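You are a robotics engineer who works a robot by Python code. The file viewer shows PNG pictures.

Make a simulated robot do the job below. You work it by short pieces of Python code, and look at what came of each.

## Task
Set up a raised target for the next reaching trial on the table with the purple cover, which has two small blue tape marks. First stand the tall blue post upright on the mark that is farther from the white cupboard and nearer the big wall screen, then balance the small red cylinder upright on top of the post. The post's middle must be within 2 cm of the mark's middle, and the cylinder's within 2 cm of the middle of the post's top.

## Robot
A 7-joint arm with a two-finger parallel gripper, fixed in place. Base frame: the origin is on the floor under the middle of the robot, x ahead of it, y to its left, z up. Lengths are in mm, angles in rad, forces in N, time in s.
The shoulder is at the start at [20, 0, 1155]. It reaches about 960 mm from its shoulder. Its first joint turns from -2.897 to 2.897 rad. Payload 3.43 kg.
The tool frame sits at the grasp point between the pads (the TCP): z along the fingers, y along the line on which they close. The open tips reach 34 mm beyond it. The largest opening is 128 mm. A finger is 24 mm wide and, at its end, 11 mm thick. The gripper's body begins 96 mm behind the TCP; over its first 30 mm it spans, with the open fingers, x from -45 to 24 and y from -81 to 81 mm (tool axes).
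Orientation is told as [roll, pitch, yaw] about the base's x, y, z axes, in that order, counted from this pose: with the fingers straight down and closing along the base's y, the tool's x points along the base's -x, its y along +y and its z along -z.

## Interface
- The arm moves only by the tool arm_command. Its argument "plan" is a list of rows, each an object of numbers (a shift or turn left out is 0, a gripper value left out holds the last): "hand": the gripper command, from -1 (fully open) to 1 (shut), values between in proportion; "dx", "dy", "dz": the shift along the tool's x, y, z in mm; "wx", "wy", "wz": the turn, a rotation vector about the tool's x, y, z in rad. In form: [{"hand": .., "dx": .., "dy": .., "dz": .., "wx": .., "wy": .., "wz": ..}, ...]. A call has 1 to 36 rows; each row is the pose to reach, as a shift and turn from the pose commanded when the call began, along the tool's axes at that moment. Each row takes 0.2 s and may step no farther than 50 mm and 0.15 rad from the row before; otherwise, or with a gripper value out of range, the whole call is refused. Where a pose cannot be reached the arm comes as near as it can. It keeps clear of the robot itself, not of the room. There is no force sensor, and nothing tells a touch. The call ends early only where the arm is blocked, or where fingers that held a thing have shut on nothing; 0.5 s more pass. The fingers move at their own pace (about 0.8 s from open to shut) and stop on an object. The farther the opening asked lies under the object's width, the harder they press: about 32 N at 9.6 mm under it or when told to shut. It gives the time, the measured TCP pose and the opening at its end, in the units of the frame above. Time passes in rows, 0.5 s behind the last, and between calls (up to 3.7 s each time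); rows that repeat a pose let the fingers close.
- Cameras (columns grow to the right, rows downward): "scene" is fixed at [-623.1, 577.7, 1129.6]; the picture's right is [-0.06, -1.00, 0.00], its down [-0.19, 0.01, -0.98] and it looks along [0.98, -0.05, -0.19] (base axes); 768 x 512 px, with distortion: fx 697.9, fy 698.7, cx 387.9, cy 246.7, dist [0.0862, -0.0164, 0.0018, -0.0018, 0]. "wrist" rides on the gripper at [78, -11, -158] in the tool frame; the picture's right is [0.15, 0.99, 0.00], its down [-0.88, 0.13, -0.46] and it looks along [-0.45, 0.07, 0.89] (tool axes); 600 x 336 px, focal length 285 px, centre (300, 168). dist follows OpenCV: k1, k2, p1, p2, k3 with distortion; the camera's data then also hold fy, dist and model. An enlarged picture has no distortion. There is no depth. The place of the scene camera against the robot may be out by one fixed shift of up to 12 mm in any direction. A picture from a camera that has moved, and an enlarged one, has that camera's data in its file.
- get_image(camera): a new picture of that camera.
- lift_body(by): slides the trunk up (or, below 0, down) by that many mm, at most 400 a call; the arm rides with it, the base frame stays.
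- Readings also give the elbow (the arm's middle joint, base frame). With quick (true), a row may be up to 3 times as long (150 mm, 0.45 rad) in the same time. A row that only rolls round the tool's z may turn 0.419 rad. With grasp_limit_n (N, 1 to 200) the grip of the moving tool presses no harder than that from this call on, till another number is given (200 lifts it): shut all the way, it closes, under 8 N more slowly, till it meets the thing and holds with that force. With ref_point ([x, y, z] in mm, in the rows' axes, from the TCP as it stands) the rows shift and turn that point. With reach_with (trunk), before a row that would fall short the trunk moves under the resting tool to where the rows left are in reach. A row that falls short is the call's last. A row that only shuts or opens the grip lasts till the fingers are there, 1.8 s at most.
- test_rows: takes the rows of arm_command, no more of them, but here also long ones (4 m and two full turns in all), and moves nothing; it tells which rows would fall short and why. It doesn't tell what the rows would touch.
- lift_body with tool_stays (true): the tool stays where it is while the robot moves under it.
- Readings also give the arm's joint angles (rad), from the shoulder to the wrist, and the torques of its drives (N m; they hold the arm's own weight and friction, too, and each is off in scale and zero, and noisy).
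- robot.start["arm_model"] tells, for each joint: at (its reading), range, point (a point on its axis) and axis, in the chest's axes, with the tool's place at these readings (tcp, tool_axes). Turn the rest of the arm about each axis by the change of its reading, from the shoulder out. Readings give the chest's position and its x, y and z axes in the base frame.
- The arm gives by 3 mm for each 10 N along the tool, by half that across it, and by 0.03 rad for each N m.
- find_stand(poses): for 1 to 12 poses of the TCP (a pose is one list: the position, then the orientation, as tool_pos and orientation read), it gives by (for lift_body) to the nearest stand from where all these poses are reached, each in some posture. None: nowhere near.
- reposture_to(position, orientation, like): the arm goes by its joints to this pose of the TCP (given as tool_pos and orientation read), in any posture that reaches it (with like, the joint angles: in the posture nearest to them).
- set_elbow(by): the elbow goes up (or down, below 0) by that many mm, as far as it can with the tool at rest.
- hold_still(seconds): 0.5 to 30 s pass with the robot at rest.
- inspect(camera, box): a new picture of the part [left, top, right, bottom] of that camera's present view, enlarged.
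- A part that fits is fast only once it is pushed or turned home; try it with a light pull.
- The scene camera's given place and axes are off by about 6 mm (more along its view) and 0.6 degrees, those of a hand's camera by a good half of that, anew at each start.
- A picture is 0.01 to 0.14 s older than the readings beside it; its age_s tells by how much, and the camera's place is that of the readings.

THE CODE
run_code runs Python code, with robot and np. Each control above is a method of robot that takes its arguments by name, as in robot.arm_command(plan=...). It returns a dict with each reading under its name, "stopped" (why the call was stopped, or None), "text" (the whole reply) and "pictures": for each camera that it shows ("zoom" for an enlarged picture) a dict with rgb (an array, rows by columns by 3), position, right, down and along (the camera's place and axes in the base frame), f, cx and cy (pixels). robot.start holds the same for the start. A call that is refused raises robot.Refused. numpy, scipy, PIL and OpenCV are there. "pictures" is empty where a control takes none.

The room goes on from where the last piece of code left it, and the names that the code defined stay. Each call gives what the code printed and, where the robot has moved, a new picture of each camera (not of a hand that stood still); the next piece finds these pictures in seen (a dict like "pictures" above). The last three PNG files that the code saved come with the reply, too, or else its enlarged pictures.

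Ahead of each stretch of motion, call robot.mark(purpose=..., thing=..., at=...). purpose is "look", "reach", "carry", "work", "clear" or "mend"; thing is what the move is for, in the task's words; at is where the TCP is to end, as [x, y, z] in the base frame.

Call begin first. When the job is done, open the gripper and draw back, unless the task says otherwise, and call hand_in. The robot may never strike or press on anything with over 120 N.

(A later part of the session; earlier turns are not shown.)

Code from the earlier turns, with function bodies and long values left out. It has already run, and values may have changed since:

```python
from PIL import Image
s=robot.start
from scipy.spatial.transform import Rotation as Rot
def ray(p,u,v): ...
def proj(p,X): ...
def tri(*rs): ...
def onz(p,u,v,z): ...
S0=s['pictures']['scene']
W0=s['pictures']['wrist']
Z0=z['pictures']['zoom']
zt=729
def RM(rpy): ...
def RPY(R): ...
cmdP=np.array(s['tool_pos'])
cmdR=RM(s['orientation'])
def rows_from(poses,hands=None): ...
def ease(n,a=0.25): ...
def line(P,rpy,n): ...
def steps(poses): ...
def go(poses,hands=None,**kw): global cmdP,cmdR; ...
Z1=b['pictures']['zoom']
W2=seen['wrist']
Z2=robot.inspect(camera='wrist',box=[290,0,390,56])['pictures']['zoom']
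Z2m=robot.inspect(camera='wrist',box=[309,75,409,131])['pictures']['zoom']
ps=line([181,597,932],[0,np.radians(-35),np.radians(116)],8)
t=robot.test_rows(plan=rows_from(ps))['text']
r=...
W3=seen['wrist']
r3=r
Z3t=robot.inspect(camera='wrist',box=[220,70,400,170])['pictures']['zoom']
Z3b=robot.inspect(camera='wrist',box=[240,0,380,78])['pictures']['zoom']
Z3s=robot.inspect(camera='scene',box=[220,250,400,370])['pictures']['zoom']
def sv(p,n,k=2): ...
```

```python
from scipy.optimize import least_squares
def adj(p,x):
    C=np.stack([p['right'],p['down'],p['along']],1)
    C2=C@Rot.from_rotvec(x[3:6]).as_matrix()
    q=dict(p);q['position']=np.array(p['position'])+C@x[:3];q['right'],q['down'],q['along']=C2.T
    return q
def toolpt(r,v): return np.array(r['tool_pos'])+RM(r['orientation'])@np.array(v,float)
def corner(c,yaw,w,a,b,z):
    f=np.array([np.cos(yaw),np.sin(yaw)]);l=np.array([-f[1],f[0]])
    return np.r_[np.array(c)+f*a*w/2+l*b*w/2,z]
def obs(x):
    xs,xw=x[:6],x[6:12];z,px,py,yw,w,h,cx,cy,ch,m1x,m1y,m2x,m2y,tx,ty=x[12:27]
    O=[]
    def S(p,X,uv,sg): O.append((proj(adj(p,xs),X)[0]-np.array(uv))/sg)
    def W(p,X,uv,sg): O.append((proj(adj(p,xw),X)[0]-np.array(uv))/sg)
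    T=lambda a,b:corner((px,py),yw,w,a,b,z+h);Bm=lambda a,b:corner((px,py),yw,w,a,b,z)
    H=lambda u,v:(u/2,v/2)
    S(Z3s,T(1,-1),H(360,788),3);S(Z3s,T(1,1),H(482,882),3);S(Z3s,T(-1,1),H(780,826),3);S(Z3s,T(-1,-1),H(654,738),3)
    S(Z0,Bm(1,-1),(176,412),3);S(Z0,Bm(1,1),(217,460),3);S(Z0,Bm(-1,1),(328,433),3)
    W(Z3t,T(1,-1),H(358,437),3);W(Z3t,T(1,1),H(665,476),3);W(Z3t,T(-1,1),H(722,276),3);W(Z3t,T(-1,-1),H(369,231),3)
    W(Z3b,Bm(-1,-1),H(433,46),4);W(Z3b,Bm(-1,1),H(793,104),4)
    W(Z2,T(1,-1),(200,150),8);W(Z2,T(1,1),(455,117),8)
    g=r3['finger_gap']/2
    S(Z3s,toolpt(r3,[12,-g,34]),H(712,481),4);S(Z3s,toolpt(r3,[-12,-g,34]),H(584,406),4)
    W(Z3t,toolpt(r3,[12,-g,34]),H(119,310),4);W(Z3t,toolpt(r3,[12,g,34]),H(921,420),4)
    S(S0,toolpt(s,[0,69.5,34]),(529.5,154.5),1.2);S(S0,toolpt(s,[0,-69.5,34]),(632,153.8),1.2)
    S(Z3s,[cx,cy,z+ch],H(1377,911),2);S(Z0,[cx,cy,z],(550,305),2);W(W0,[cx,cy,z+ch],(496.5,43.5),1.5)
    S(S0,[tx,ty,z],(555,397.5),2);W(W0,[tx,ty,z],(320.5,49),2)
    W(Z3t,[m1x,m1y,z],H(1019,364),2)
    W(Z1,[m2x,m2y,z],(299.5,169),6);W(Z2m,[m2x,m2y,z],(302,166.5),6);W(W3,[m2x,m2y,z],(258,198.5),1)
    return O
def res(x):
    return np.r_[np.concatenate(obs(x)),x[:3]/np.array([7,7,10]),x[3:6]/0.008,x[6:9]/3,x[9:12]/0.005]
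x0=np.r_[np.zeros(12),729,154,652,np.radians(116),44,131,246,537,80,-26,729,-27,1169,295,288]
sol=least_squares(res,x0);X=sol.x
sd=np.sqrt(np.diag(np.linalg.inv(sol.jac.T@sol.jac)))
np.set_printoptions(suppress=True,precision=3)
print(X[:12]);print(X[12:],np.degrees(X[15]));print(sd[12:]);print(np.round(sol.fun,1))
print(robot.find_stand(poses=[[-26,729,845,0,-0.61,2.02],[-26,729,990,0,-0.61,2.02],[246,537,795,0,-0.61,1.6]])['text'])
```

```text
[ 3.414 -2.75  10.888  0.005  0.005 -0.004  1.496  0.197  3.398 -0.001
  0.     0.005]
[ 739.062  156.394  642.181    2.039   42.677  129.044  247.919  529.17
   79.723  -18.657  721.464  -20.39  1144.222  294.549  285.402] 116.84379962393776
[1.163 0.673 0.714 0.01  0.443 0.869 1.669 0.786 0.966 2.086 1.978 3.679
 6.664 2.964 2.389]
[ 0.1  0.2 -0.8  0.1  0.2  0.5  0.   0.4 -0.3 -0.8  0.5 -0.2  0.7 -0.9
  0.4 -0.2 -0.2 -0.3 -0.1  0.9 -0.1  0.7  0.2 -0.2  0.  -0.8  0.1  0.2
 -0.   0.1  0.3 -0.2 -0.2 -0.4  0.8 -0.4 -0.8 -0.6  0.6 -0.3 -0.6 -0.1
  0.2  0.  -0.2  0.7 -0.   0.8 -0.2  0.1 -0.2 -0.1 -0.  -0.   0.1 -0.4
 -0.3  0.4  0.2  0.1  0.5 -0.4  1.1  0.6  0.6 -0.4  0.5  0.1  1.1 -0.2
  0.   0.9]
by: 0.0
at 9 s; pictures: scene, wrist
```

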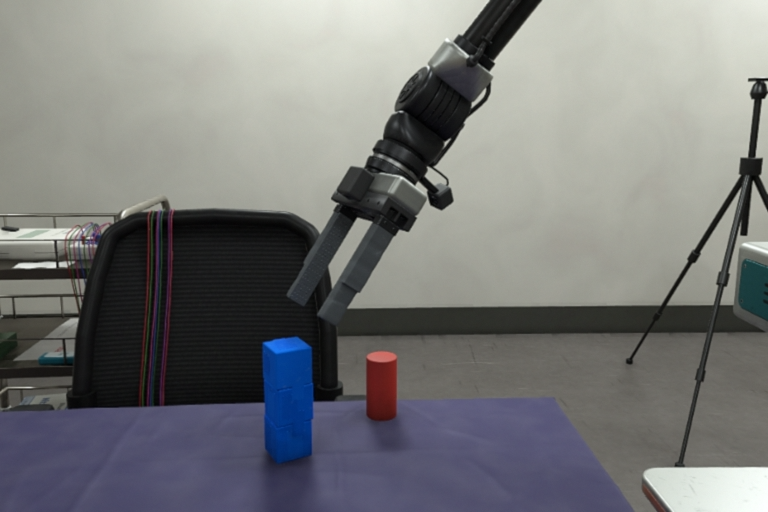

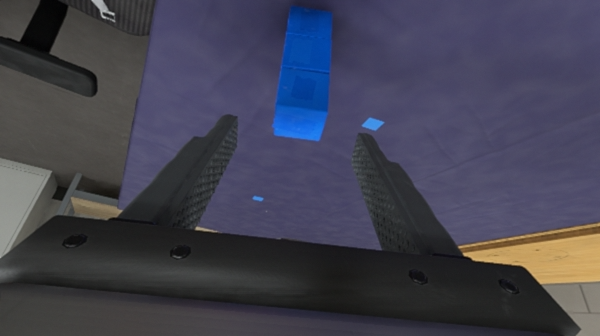

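```python
yw=np.radians(116.8);f=np.array([np.cos(yw),np.sin(yw),0])
G=np.array([156.4,642.2,848])-3*f
robot.mark(purpose='reach',thing='tall blue post',at=[float(v) for v in G])
ps=line(G,[0,np.radians(-35),yw],7)
ps+= [ps[-1]]*2
r=go(ps,hands=[None]*8+[1],grasp_limit_n=22)
```

```text
time_s: 12.9
tool_pos: [158.1, 641.2, 847.8]
orientation: [-0.001, -0.611, 2.043]
finger_gap: 43.9
joint angles: [-1.042, 1.011, 0.218, 1.539, 0.956, 0.356, -1.785]
joint torques: [0.09, -22.13, 1.76, -5.72, -0.01, 0.12, 0.0]
elbow: [170.9, 283.6, 1317.9]
joints allow a turn about the tool's z of: [4.887, -2.793]
trunk travel left (down, up): [-219.0, 106.0]
chest position: [0.9, -0.6, 1155.2]
chest axes: [[1.0, 0.0, 0.0], [0.0, 1.0, 0.0], [0.0, 0.0, 1.0]]
at 13 s; pictures: scene, wrist
```

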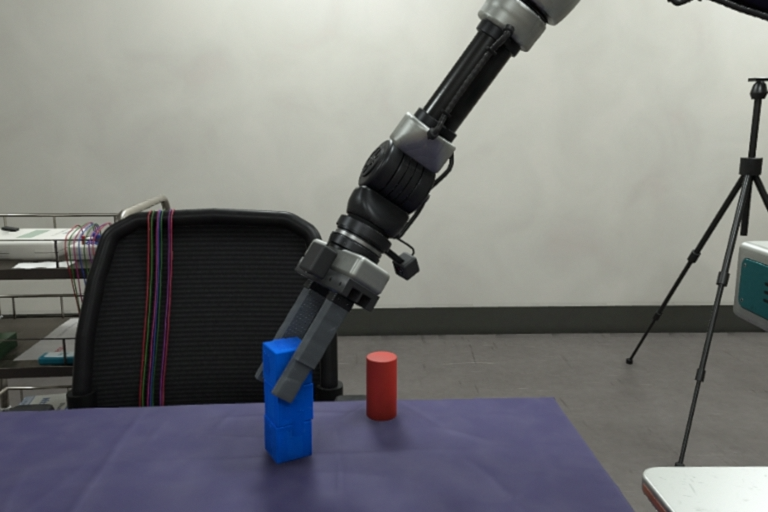

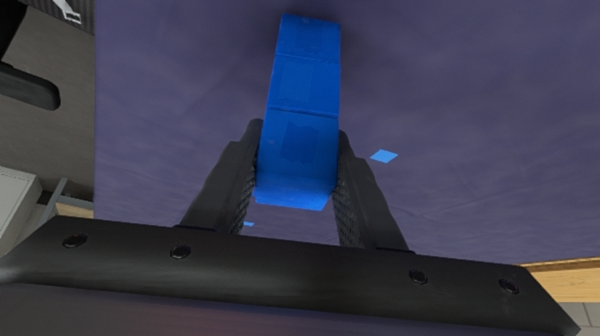

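```python
W4=seen['wrist'];S4=seen['scene'];r4=r
m4=onz(adj(W4,X[6:12]),384,156,X[12]);print('mark from here',m4)
print(tri(ray(adj(W4,X[6:12]),384,156),ray(adj(Z3t,X[6:12]),509.5,182)))
from math import comb
def bez(ctrl,rpy,n,a=0.3,rwin=(0,1)):
    C=np.array([cmdP]+[np.array(c,float) for c in ctrl]);k=len(C)-1
    u=np.linspace(0,1,600)
    Pp=sum(comb(k,i)*((1-u)**(k-i)*u**i)[:,None]*C[i] for i in range(k+1))
    L=np.r_[0,np.cumsum(np.linalg.norm(np.diff(Pp,axis=0),axis=1))];L/=L[-1]
    r0=RPY(cmdR);out=[]
    for t in ease(n,a):
        P=np.array([np.interp(t,L,Pp[:,j]) for j in range(3)])
        q=np.clip((t-rwin[0])/(rwin[1]-rwin[0]),0,1);q=q*q*(3-2*q)
        out.append((P,RM(r0+(np.array(rpy)-r0)*q)))
    return out
M=np.array([X[21],X[22],X[12]])
if np.linalg.norm(m4-M)<8:
    M=0.6*M+0.4*m4
    yw2=np.radians(132);f2=np.array([np.cos(yw2),np.sin(yw2),0])
    Pl=np.r_[M[:2],848.0]-3*f2
    up=np.array([0,0,1.])
    ps=bez([cmdP+60*up,cmdP+65*up,Pl+65*up,Pl+60*up,Pl+3*up],[0,np.radians(-35),yw2],14,a=0.4,rwin=(0.1,0.9))
    ps+=[(Pl+1*up,ps[-1][1]),(Pl,ps[-1][1])]
    print(steps(ps),np.array([p[0] for p in ps]))
    t=robot.test_rows(plan=rows_from(ps))['text'];print(t)
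    if 'every row' in t:
        robot.mark(purpose='carry',thing='tall blue post',at=[float(v) for v in Pl])
        r=go(ps)
```

```text
mark from here [-18.377 722.688 739.062]
(array([-18.883, 722.442, 738.688]), [np.float64(0.5529511878235628), np.float64(0.5529511878234993)])
(np.float64(26.43230170263768), 0.04891860474443763) [[157.749 639.524 851.696]
 [157.51  639.634 862.49 ]
 [154.48  641.028 879.132]
 [140.97  647.245 894.73 ]
 [119.367 657.186 902.76 ]
 [ 95.596 668.124 906.349]
 [ 71.606 679.164 907.464]
 [ 47.605 690.208 906.66 ]
 [ 23.779 701.172 903.525]
 [  1.901 711.239 896.383]
 [-12.676 717.947 881.965]
 [-16.252 719.592 865.488]
 [-16.534 719.722 854.696]
 [-16.538 719.724 851.   ]
 [-16.538 719.724 849.   ]
 [-16.538 719.724 848.   ]]
every row is in reach
time_s: 15.4
tool_pos: [9.3, 708.8, 900.2]
orientation: [-0.003, -0.611, 2.289]
finger_gap: 15.7
joint angles: [-1.377, 1.011, 0.094, 1.302, 0.771, 0.552, -1.487]
joint torques: [-0.04, -22.96, 0.88, -7.07, 0.04, 0.01, 0.04]
elbow: [77.1, 319.6, 1315.5]
joints allow a turn about the tool's z of: [4.712, -2.618]
trunk travel left (down, up): [-218.0, 107.0]
chest position: [0.1, -0.1, 1153.3]
chest axes: [[1.0, 0.0, -0.0001], [0.0, 1.0, 0.0001], [0.0001, -0.0001, 1.0]]
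stopped in row 10: the held thing left the tool; the commanded pose is now the measured one
at 15 s; pictures: scene, wrist
```

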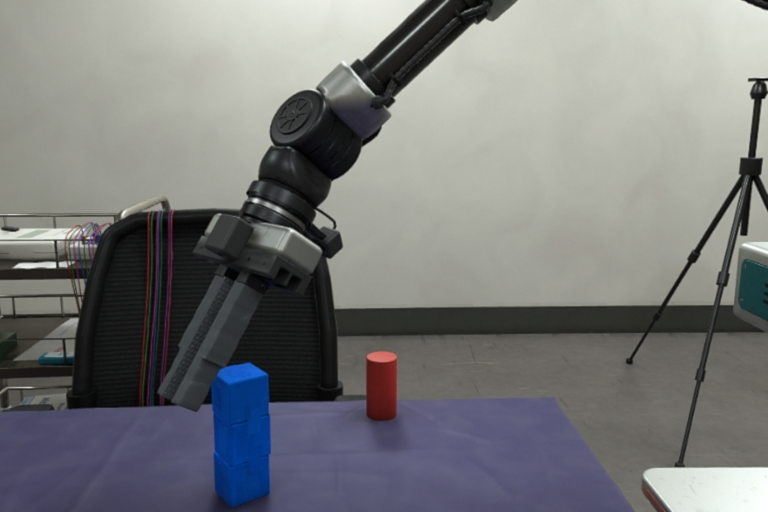

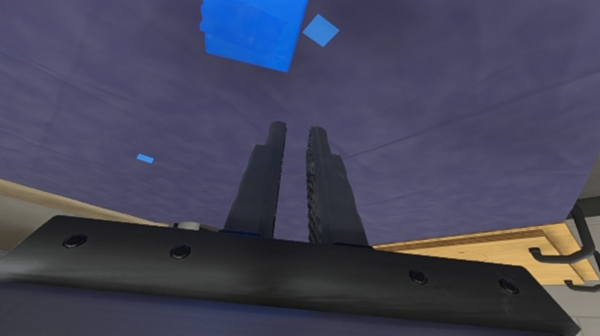

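```python
W5=seen['wrist'];S5=seen['scene'];r5=r
Z5s=robot.inspect(camera='scene',box=[130,350,340,512])['pictures']['zoom']
Z5w=robot.inspect(camera='wrist',box=[180,0,360,100])['pictures']['zoom']
g=robot.get_image(camera='wrist');print(g['text'])
sv(Z5s,'a.png');sv(Z5w,'b.png');sv(g['pictures']['wrist'],'c.png')
```

```text
taken
at 16 s; pictures: a.png, b.png, c.png
```

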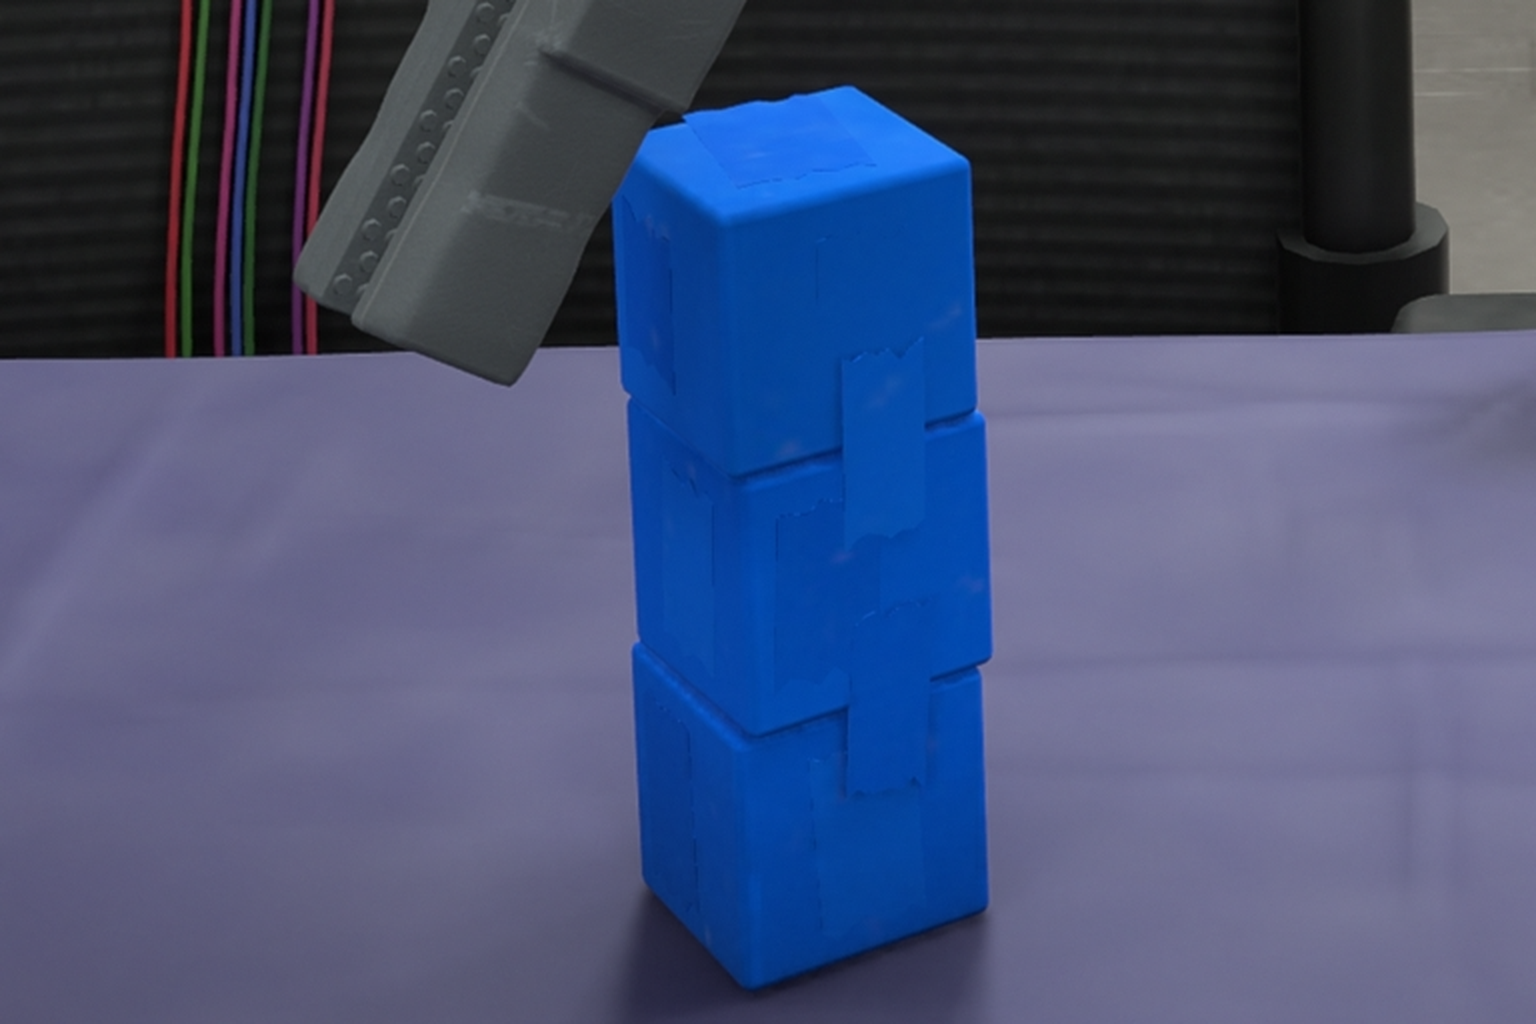

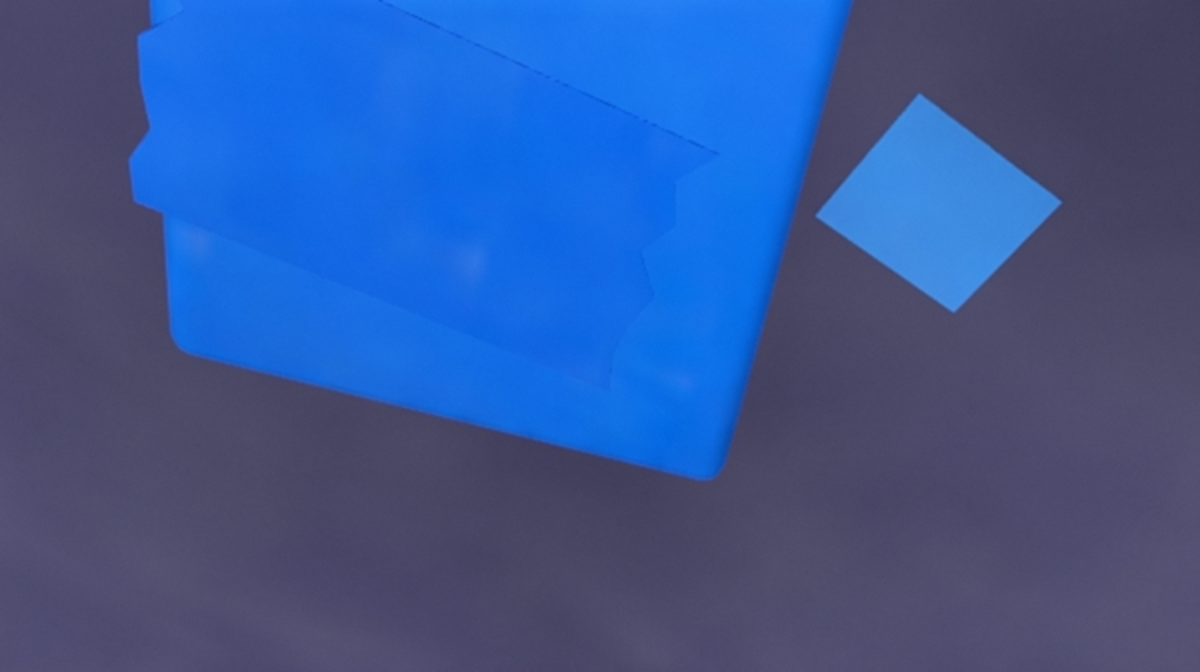

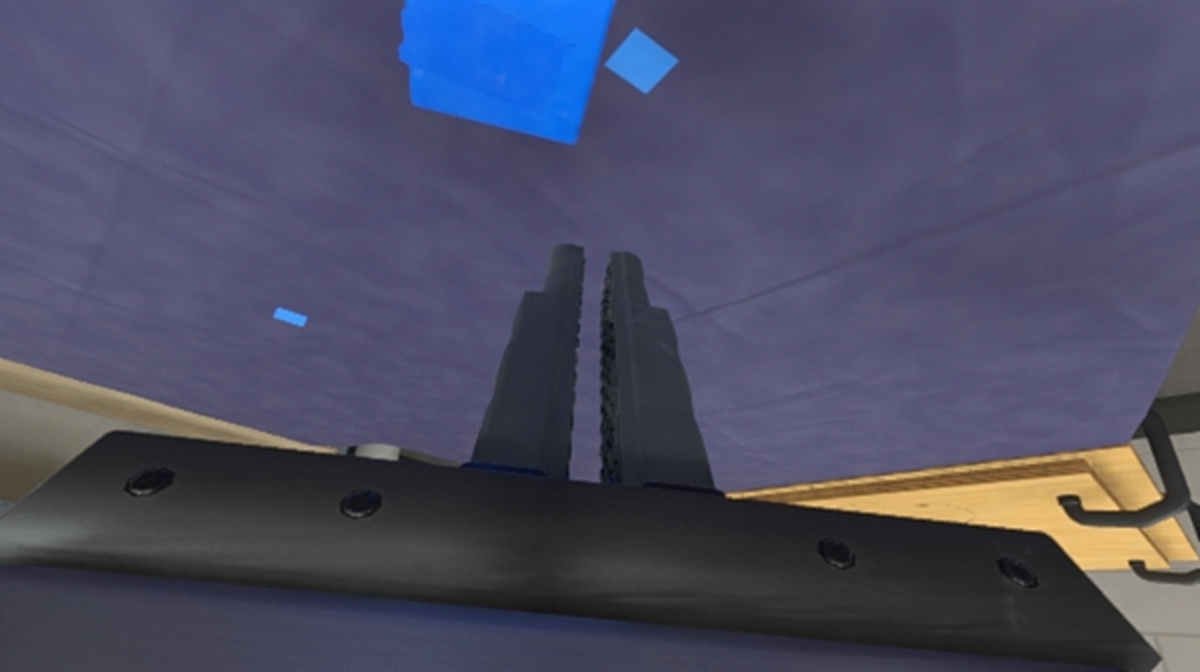

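```python
H=lambda u,v:np.array((u/2,v/2))
def res2(y):
    x=y[:27];px,py,yw_=y[27:30];xs,xw=x[:6],x[6:12];z=x[12];w,h=x[16],x[17]
    O=[res(x)]
    def S(p,X_,uv,sg): O.append((proj(adj(p,xs),X_)[0]-np.array(uv))/sg)
    def W(p,X_,uv,sg): O.append((proj(adj(p,xw),X_)[0]-np.array(uv))/sg)
    T=lambda a,b:corner((px,py),yw_,w,a,b,z+h);Bm=lambda a,b:corner((px,py),yw_,w,a,b,z)
    S(Z5s,T(1,1),H(722,220),3);S(Z5s,T(-1,1),H(972,160),3);S(Z5s,T(-1,-1),H(848,84),3)
    S(Z5s,Bm(1,-1),H(643,884),3);S(Z5s,Bm(1,1),H(750,993),3);S(Z5s,Bm(-1,1),H(989,910),3)
    W(Z5w,T(1,-1),H(172,350),5);W(Z5w,T(1,1),H(720,485),5)
    W(Z5w,[x[21],x[22],z],H(938,209),2)
    return np.concatenate(O)
sol2=least_squares(res2,np.r_[X,65,680,2.17]);Y=sol2.x;X=Y[:27]
print(Y[:12]);print(Y[12:],np.degrees(Y[29]));print(np.round(sol2.fun[-18:],1))
PC=np.r_[Y[27:29],0];pyaw=Y[29]
def clearance(P,R,gap,c,yaw,top):
    pts=np.array([[x,sg*(gap/2+t),z] for x in(-12,0,12) for sg in(-1,1) for t in(0,7,15) for z in np.arange(-96,35,5)],float)
    Q=P+pts@R.T;f=np.array([np.cos(yaw),np.sin(yaw)]);l=np.array([-f[1],f[0]])
    d=np.stack([np.abs((Q[:,:2]-c[:2])@f)-23,np.abs((Q[:,:2]-c[:2])@l)-23,Q[:,2]-top],1)
    return (np.linalg.norm(np.maximum(d,0),axis=1)+np.minimum(d.max(1),0)).min()
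f=np.array([np.cos(pyaw),np.sin(pyaw),0])
G=PC+[0,0,830]
ap=RM([0,np.radians(-35),pyaw])[:,2]
ps=bez([cmdP-70*cmdR[:,2],G-135*ap,G-90*ap,G],[0,np.radians(-35),pyaw],12,a=0.35,rwin=(0,0.5))
for P,R in ps: print(P,[round(clearance(P,R,g_,PC,pyaw,869),1) for g_ in (2,30,50,70,90)])
print(robot.test_rows(plan=rows_from(ps))['text'])
```

```text
[ 3.184 -1.939 10.826  0.006  0.005 -0.004  1.767  0.102  3.277 -0.002
 -0.001  0.005]
[ 738.832  156.357  642.248    2.038   42.622  129.342  248.522  529.187
   79.758  -19.211  722.812  -20.381 1145.991  294.945  285.3     71.961
  683.003    2.162] 123.89373810106777
[-0.2  0.4 -0.3  0.2  0.2  0.3 -0.5 -0.5  0.3  0.2  0.6 -0.3  0.3  0.
 -0.4 -0.1  0.2 -0.1]
[ 11.094 706.776 903.818] [np.float64(34.5), np.float64(34.7), np.float64(35.7), np.float64(36.7), np.float64(37.8)]
[ 17.243 700.357 913.182] [np.float64(32.5), np.float64(32.8), np.float64(33.8), np.float64(34.8), np.float64(35.7)]
[ 28.915 689.339 924.259] [np.float64(26.5), np.float64(26.8), np.float64(27.5), np.float64(28.1), np.float64(28.7)]
[ 45.571 675.03  932.345] [np.float64(28.6), np.float64(28.6), np.float64(28.6), np.float64(28.6), np.float64(28.7)]
[ 64.625 660.214 933.985] [np.float64(30.3), np.float64(30.3), np.float64(30.3), np.float64(30.3), np.float64(30.4)]
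[ 83.295 648.158 925.243] [np.float64(21.7), np.float64(21.7), np.float64(21.7), np.float64(21.8), np.float64(24.8)]
[ 91.898 647.293 903.479] [np.float64(6.6), np.float64(6.6), np.float64(6.6), np.float64(10.9), np.float64(19.8)]
[ 89.412 655.386 880.817] [np.float64(-9.8), np.float64(-8.9), np.float64(1.1), np.float64(11.1), np.float64(21.1)]
[ 83.44  665.605 860.562] [np.float64(-21.7), np.float64(-8.2), np.float64(1.8), np.float64(11.8), np.float64(21.8)]
[ 77.508 674.717 844.315] [np.float64(-22.0), np.float64(-8.0), np.float64(2.0), np.float64(12.0), np.float64(22.0)]
[ 73.405 680.852 833.701] [np.float64(-22.0), np.float64(-8.0), np.float64(2.0), np.float64(12.0), np.float64(22.0)]
[ 71.961 683.003 830.   ] [np.float64(-22.0), np.float64(-8.0), np.float64(2.0), np.float64(12.0), np.float64(22.0)]
every row is in reach
at 16 s; pictures: scene, wrist
```

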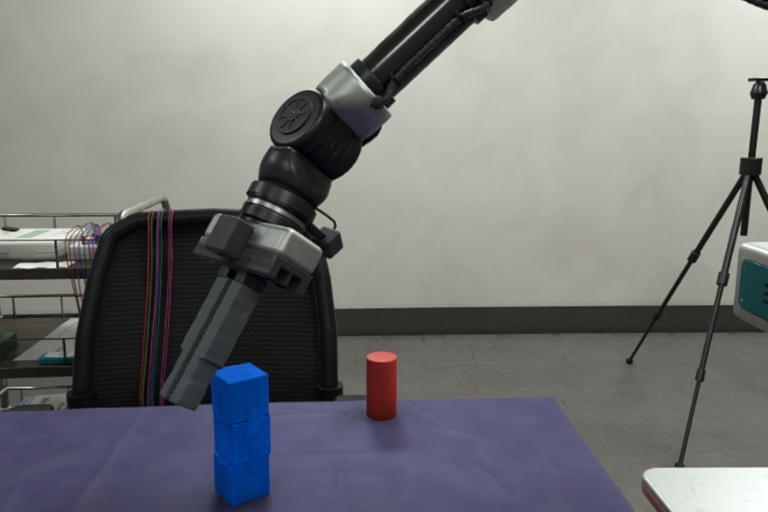

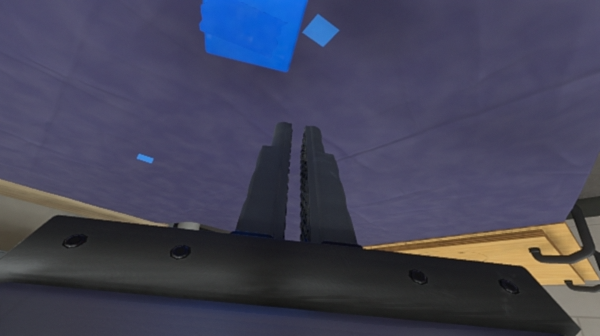

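```python
G=PC+[0,0,822]
ps=bez([cmdP-65*cmdR[:,2],G-140*ap,G-95*ap,G],[0,np.radians(-35),pyaw],14,a=0.35,rwin=(0,0.5))
print([round(clearance(P,R,(10 if i<7 else 85),PC,pyaw,869)) for i,(P,R) in enumerate(ps)])
ps+=[ps[-1]]*2
robot.mark(purpose='mend',thing='tall blue post',at=[float(v) for v in G])
r=go(ps,hands=[-0.4]*15+[1],grasp_limit_n=200)
r6=r
Z6s=robot.inspect(camera='scene',box=[130,350,340,512])['pictures']['zoom']
```

```text
[34, 33, 28, 24, 27, 26, 17, 16, 18, 19, 19, 19, 19, 19]
time_s: 20.1
tool_pos: [71.0, 684.3, 822.5]
orientation: [0.001, -0.608, 2.163]
finger_gap: 43.7
joint angles: [-1.222, 1.115, 0.188, 1.381, 0.874, 0.384, -1.669]
joint torques: [0.25, -22.68, 1.84, -5.56, -0.04, 0.12, -0.03]
elbow: [131.0, 321.9, 1279.6]
joints allow a turn about the tool's z of: [4.887, -2.793]
trunk travel left (down, up): [-218.0, 107.0]
chest position: [-0.3, 0.8, 1153.3]
chest axes: [[1.0, 0.0, 0.0], [0.0, 1.0, 0.0], [0.0, 0.0, 1.0]]
at 20 s; pictures: scene, wrist, 037_zoom.png
```

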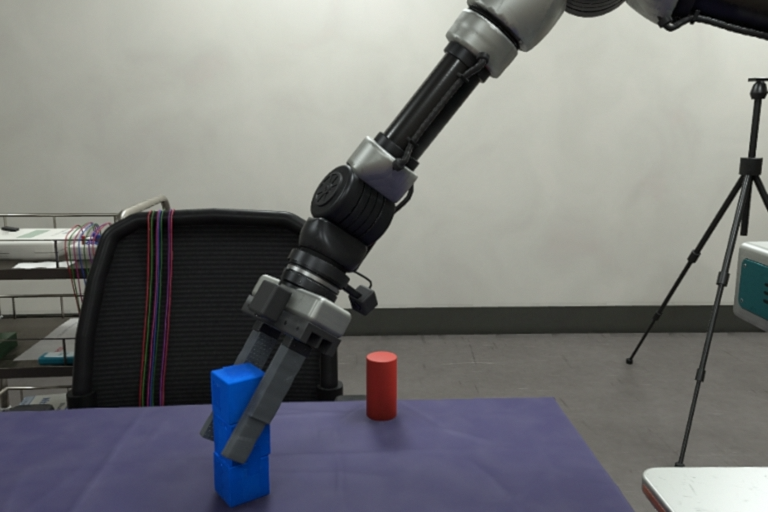

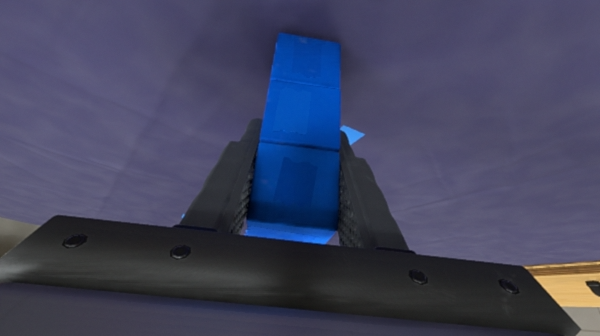

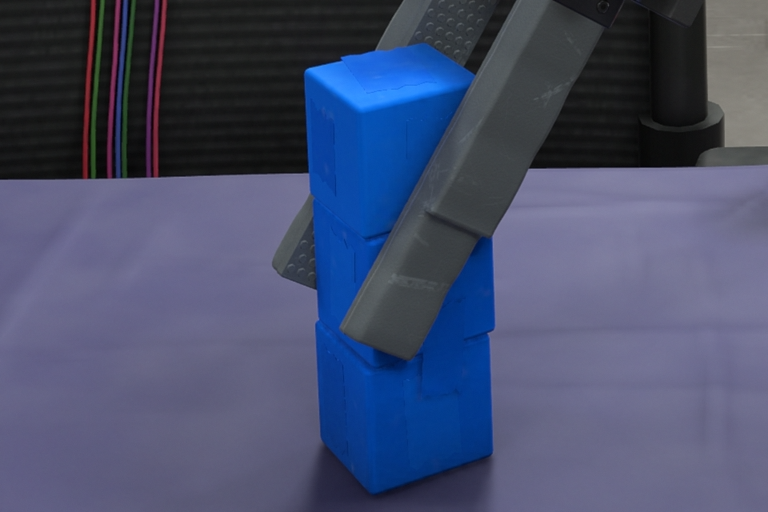

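```python
W6=seen['wrist']
M=np.array([X[21],X[22],X[12]])
Pl=np.r_[M[:2],822.0]
ps=bez([cmdP+22*up,cmdP+22*up,Pl+22*up,Pl+22*up,Pl+1.5*up],[0,np.radians(-35),np.radians(130)],11,a=0.45,rwin=(0.1,0.9))
ps+=[(Pl,ps[-1][1])]
print(np.array([p[0] for p in ps]))
t=robot.test_rows(plan=rows_from(ps))['text'];print(t)
if 'every row' in t:
    robot.mark(purpose='carry',thing='tall blue post',at=[float(v) for v in Pl])
    r=go(ps)
```

```text
[[ 71.947 683.009 824.597]
 [ 70.834 683.495 831.979]
 [ 62.488 687.139 838.772]
 [ 49.246 692.921 841.495]
 [ 34.368 699.417 842.531]
 [ 19.305 705.994 842.6  ]
 [  4.417 712.495 841.743]
 [ -8.891 718.306 839.393]
 [-17.798 722.195 833.391]
 [-19.194 722.804 826.097]
 [-19.211 722.812 823.5  ]
 [-19.211 722.812 822.   ]]
every row is in reach
time_s: 22.8
tool_pos: [-19.3, 723.2, 822.8]
orientation: [-0.002, -0.61, 2.266]
finger_gap: 43.7
joint angles: [-1.426, 1.185, 0.106, 1.196, 0.826, 0.461, -1.517]
joint torques: [-0.5, -24.09, 1.0, -6.69, -0.03, -0.07, -0.02]
elbow: [66.2, 345.1, 1259.4]
joints allow a turn about the tool's z of: [4.712, -2.618]
trunk travel left (down, up): [-218.0, 107.0]
chest position: [-0.0, 0.5, 1153.7]
chest axes: [[1.0, 0.0, 0.0], [0.0, 1.0, 0.0001], [0.0, -0.0001, 1.0]]
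at 23 s; pictures: scene, wrist
```

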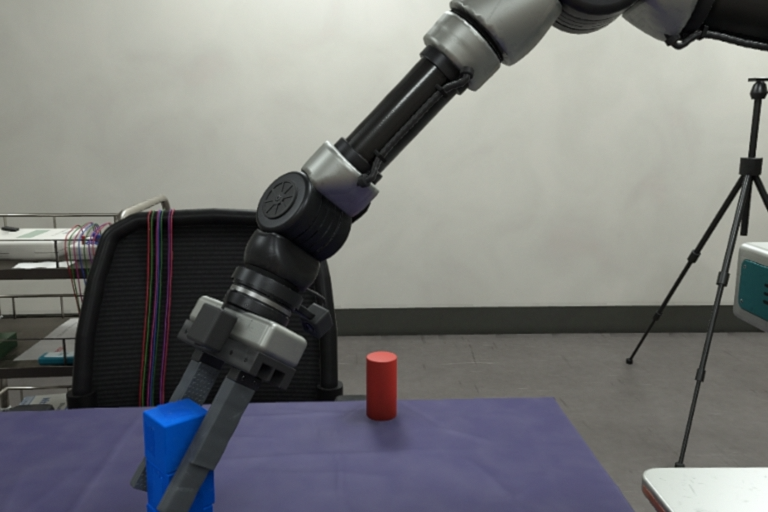

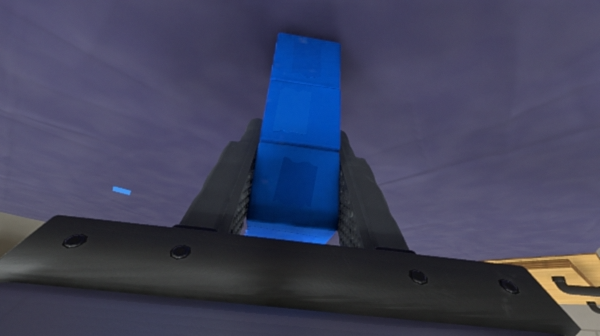

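```python
r7=r;yawP=np.radians(130)
back=cmdP-115*cmdR[:,2]+5*up
ps=[(cmdP.copy(),cmdR.copy())]*2+line(back,RPY(cmdR),6)
robot.mark(purpose='clear',thing='tall blue post',at=[float(v) for v in back])
r=go(ps,hands=[-0.3]*8);r8=r
W8=robot.get_image(camera='wrist')['pictures']['wrist']
Z8w=robot.inspect(camera='wrist',box=[170,0,440,150])['pictures']['zoom']
yc=np.radians(108);Rc=RM([0,np.radians(-35),yc]);fc=np.array([np.cos(yc),np.sin(yc),0])
GC=np.array([X[18],X[19],787.])
pre=GC-100*Rc[:,2]
ps=bez([cmdP-40*cmdR[:,2],pre-35*Rc[:,2],pre],[0,np.radians(-35),yc],12,a=0.4)
print([round(clearance(P,R,84,M,yawP,869)) for P,R in ps],steps(ps))
t=robot.test_rows(plan=rows_from(ps))['text'];print(t)
if 'every row' in t and r['stopped'] is None:
    robot.mark(purpose='reach',thing='small red cylinder',at=[float(v) for v in GC])
    r=go(ps);r9=r
    Z9s=robot.inspect(camera='scene',box=[90,385,280,512])['pictures']['zoom']
    Z9w=robot.inspect(camera='wrist',box=[190,20,420,150])['pictures']['zoom']
    sv(Z8w,'a.png');sv(Z9s,'b.png');sv(Z9w,'c.png')
```

```text
time_s: 25.2
tool_pos: [23.3, 672.0, 920.4]
orientation: [-0.002, -0.61, 2.264]
finger_gap: 82.8
joint angles: [-1.302, 0.89, 0.15, 1.496, 0.798, 0.49, -1.555]
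joint torques: [0.14, -21.59, 1.09, -6.58, -0.01, 0.05, 0.02]
elbow: [91.5, 292.3, 1350.0]
joints allow a turn about the tool's z of: [4.712, -2.793]
trunk travel left (down, up): [-218.0, 107.0]
chest position: [-0.0, 0.6, 1153.6]
chest axes: [[1.0, 0.0, 0.0], [0.0, 1.0, 0.0], [0.0, 0.0, 1.0]]
[44, 56, 76, 104, 135, 166, 199, 232, 263, 288, 302, 302] (np.float64(38.683714720766766), 0.06620642642784974)
every row is in reach
time_s: 28.1
tool_pos: [266.3, 473.7, 868.9]
orientation: [-0.002, -0.611, 1.889]
finger_gap: 82.8
joint angles: [-0.52, 0.831, 0.408, 1.972, 1.189, 0.265, -2.267]
joint torques: [0.12, -17.52, 2.59, -4.09, -0.15, 0.4, -0.03]
elbow: [262.0, 155.1, 1370.7]
joints allow a turn about the tool's z of: [5.411, -2.967]
trunk travel left (down, up): [-218.0, 107.0]
chest position: [-0.0, 0.5, 1154.1]
chest axes: [[1.0, 0.0, 0.0], [0.0, 1.0, 0.0], [0.0, 0.0, 1.0]]
at 28 s; pictures: scene, wrist, a.png, b.png, c.png
```

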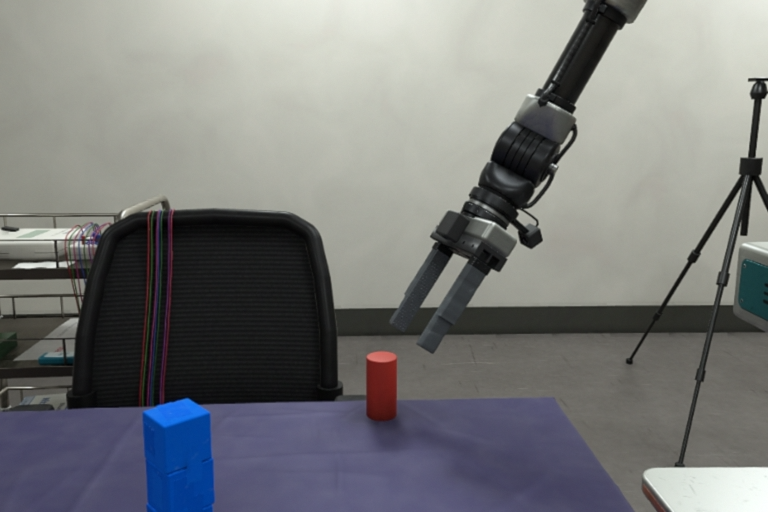

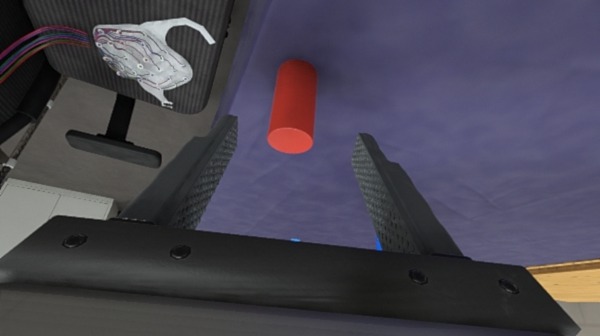

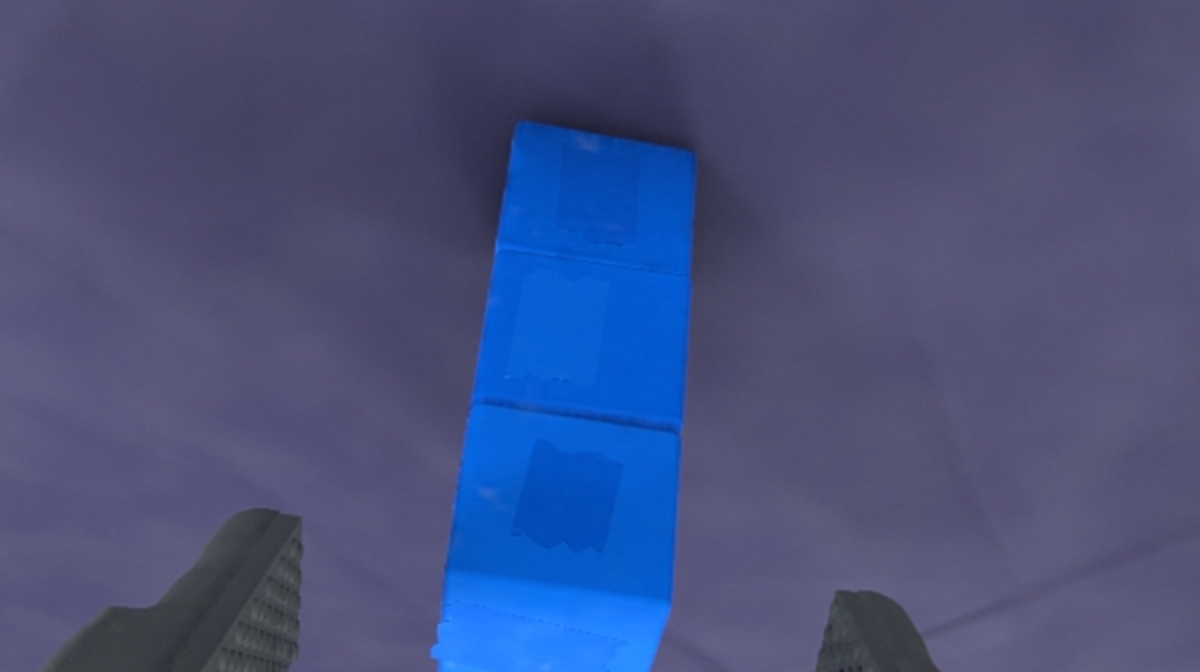

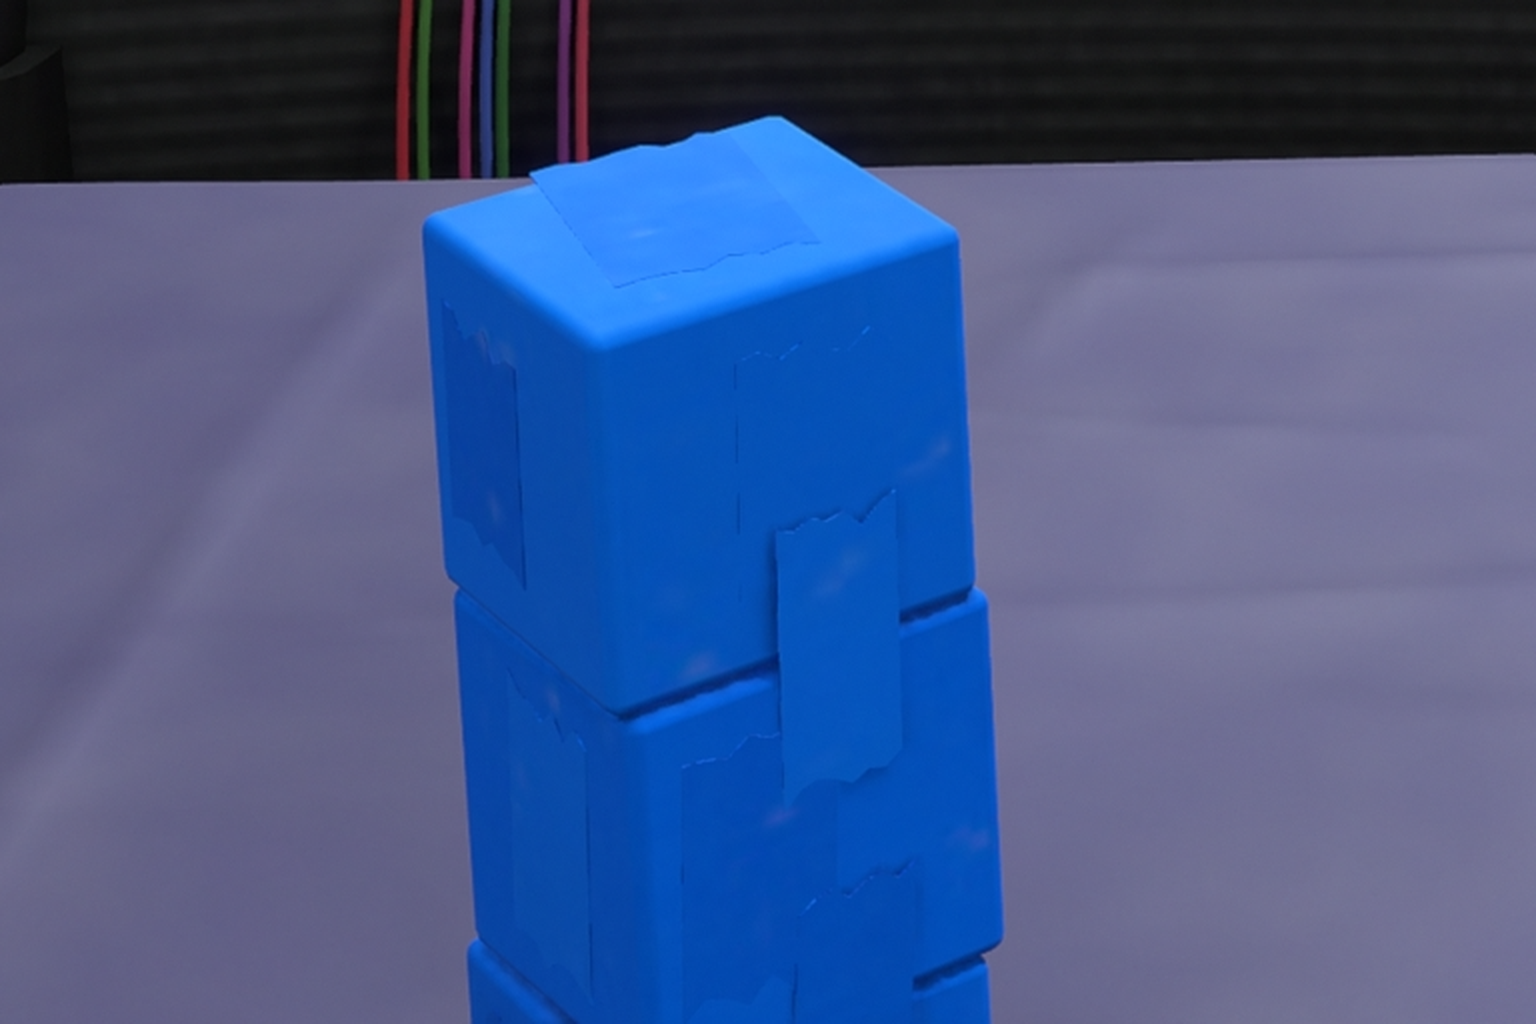

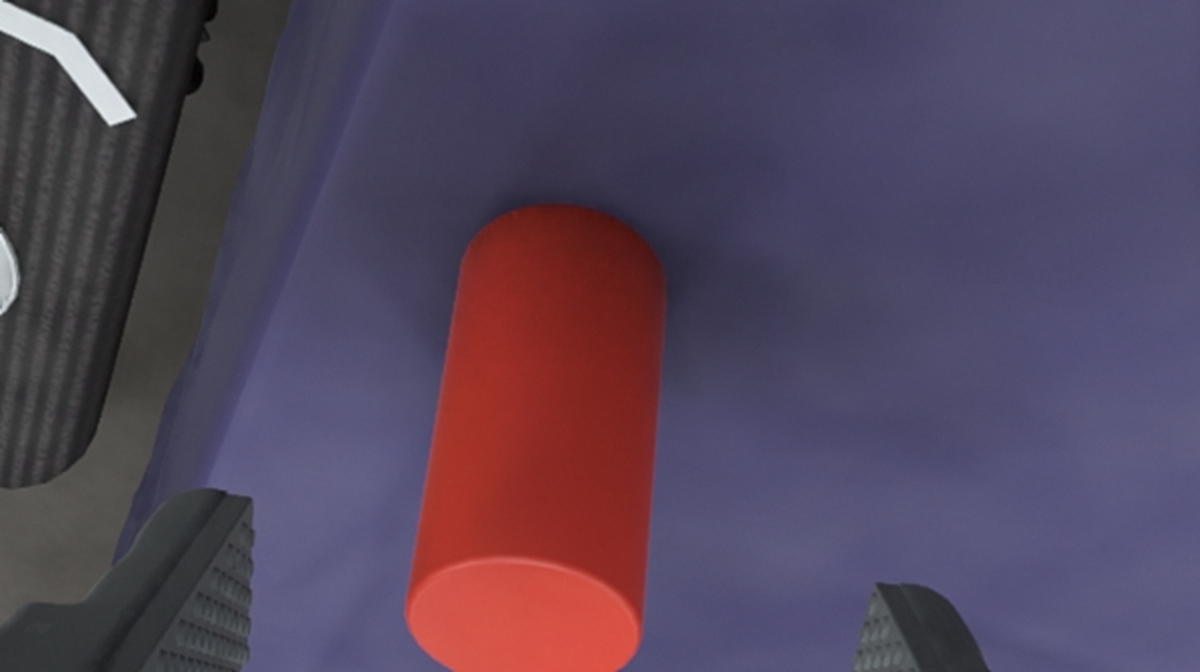

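```python
W9=seen['wrist']
def res3(y):
    x=y[:27];px,py,yw_=y[30:33];xs,xw=x[:6],x[6:12];z=x[12];w,h=x[16],x[17]
    O=[res2(y[:30])]
    def S(p,X_,uv,sg): O.append((proj(adj(p,xs),X_)[0]-np.array(uv))/sg)
    def W(p,X_,uv,sg): O.append((proj(adj(p,xw),X_)[0]-np.array(uv))/sg)
    T=lambda a,b:corner((px,py),yw_,w,a,b,z+h);Bm=lambda a,b:corner((px,py),yw_,w,a,b,z)
    S(Z9s,T(1,-1),H(420,218),3);S(Z9s,T(1,1),H(600,346),3);S(Z9s,T(-1,1),H(962,230),3);S(Z9s,T(-1,-1),H(776,112),3)
    W(Z8w,T(-1,-1),H(444,570),2);W(Z8w,T(-1,1),H(671,601),2);W(Z8w,Bm(-1,-1),H(517,120),2);W(Z8w,Bm(-1,1),H(696,151),2)
    W(Z9w,[x[18],x[19],z+x[20]],H(523,626),2);W(Z9w,[x[18],x[19],z],H(563,285),3)
    return np.concatenate(O)
sol3=least_squares(res3,np.r_[Y,-19,723,2.27]);Y3=sol3.x;X=Y3[:27]
print(Y3[12:]);print(np.round(sol3.fun[-20:],1))
print('post - mark',Y3[30:32]-X[21:23])
GC2=np.array([X[18],X[19],786.])
if np.linalg.norm(GC2-GC)<7:
    GC=GC2
    ps=line(GC,[0,np.radians(-35),yc],7);ps+=[ps[-1]]*2
    robot.mark(purpose='reach',thing='small red cylinder',at=[float(v) for v in GC])
    r=go(ps,hands=[-0.1]*8+[1]);r10=r
    Z10s=robot.inspect(camera='scene',box=[310,325,460,425])['pictures']['zoom']
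```

```text
[ 738.91   156.225  642.322    2.038   42.621  129.259  251.043  529.464
   79.037  -19.467  722.969  -20.885 1147.912  295.527  285.583   71.978
  682.907    2.165  -17.623  723.331    2.265]
[ 0.  -0.  -0.3 -0.5  0.5 -0.4  0.3  0.2  0.   0.7 -0.1  0.6 -0.1  0.3
  0.1 -0.4  0.7  0.1  0.4  0. ]
post - mark [1.845 0.361]
time_s: 30.7
tool_pos: [251.0, 529.7, 786.9]
orientation: [-0.002, -0.611, 1.889]
finger_gap: 38.8
joint angles: [-0.564, 1.119, 0.499, 1.765, 1.204, 0.113, -2.34]
joint torques: [0.72, -19.84, 4.88, -3.26, -0.2, 0.55, 0.0]
elbow: [296.7, 195.8, 1285.9]
joints allow a turn about the tool's z of: [5.411, -2.967]
trunk travel left (down, up): [-218.0, 107.0]
chest position: [-0.0, 0.6, 1154.0]
chest axes: [[1.0, 0.0, 0.0], [0.0, 1.0, 0.0], [0.0, 0.0, 1.0]]
at 31 s; pictures: scene, wrist, 051_zoom.png
```

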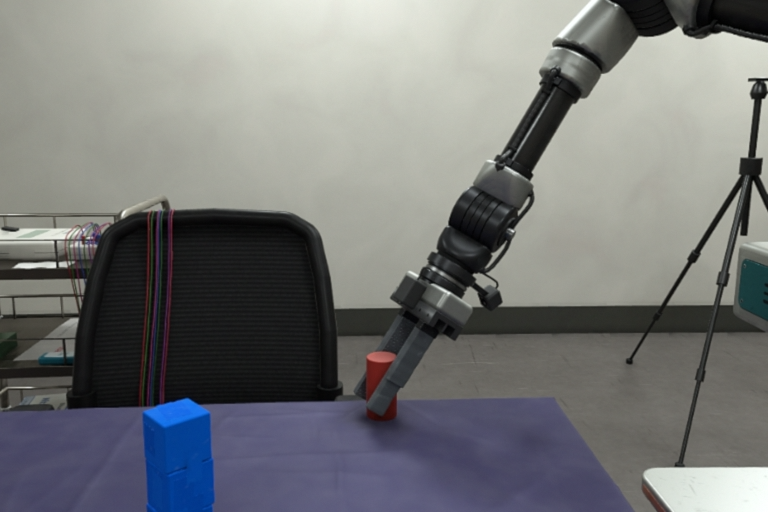

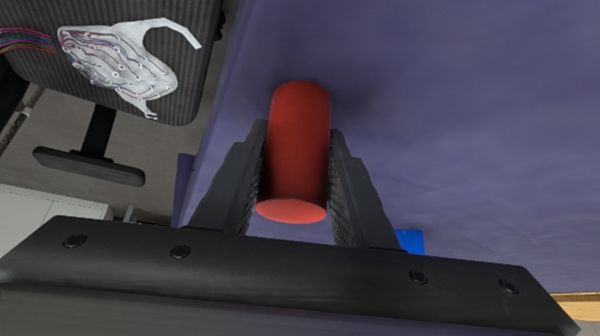

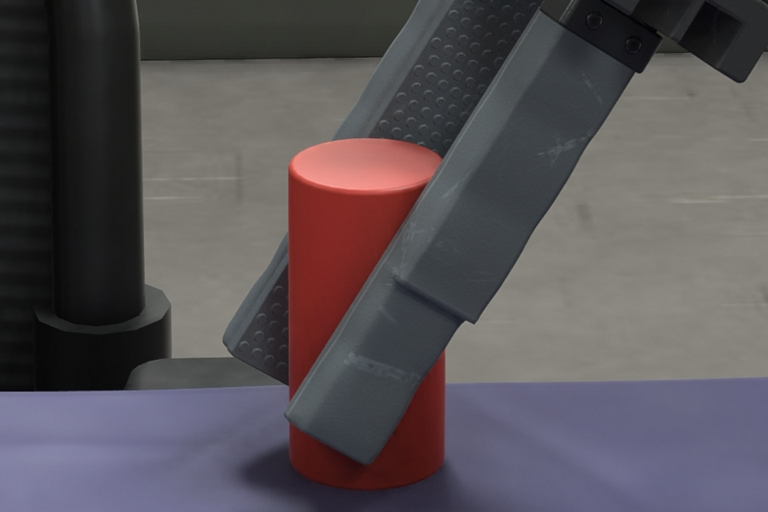

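```python
W10=seen['wrist']
PT=np.r_[Y3[30:32],786.5+130]
hov=PT+14*up
ps=bez([cmdP+150*up,cmdP+185*up,hov+45*up,hov+40*up,hov],[0,np.radians(-35),np.radians(128)],19,a=0.4,rwin=(0.1,0.9))
print(steps(ps));print(np.array([np.r_[np.linalg.norm((p[0]-PT)[:2]),p[0][2]-PT[2]] for p in ps]).round())
t=robot.test_rows(plan=rows_from(ps))['text'];print(t)
if 'every row' in t:
    robot.mark(purpose='carry',thing='small red cylinder',at=[float(v) for v in PT])
    r=go(ps);r11=r
    Z11s=robot.inspect(camera='scene',box=[70,290,295,440])['pictures']['zoom']
    Z11w=robot.inspect(camera='wrist',box=[200,10,410,128])['pictures']['zoom']
    sv(Z11s,'a.png');sv(Z11w,'b.png')
```

```text
(np.float64(34.261924823479696), 0.04836284054461404)
[[ 331. -127.]
 [ 331. -117.]
 [ 331. -100.]
 [ 330.  -77.]
 [ 325.  -50.]
 [ 313.  -21.]
 [ 290.    3.]
 [ 261.   20.]
 [ 228.   31.]
 [ 195.   39.]
 [ 161.   44.]
 [ 127.   47.]
 [  93.   48.]
 [  62.   48.]
 [  35.   45.]
 [  13.   39.]
 [   1.   28.]
 [   0.   18.]
 [   0.   14.]]
every row is in reach
time_s: 35.1
tool_pos: [-18.2, 723.7, 931.4]
orientation: [-0.004, -0.612, 2.235]
finger_gap: 38.8
joint angles: [-1.457, 0.967, 0.056, 1.286, 0.738, 0.541, -1.33]
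joint torques: [0.19, -23.44, 0.66, -7.65, 0.09, -0.14, 0.01]
elbow: [53.9, 315.1, 1329.9]
joints allow a turn about the tool's z of: [4.538, -2.793]
trunk travel left (down, up): [-218.0, 107.0]
chest position: [-0.0, 0.7, 1153.5]
chest axes: [[1.0, 0.0, 0.0], [0.0, 1.0, -0.0001], [0.0, 0.0001, 1.0]]
at 35 s; pictures: scene, wrist, a.png, b.png
```

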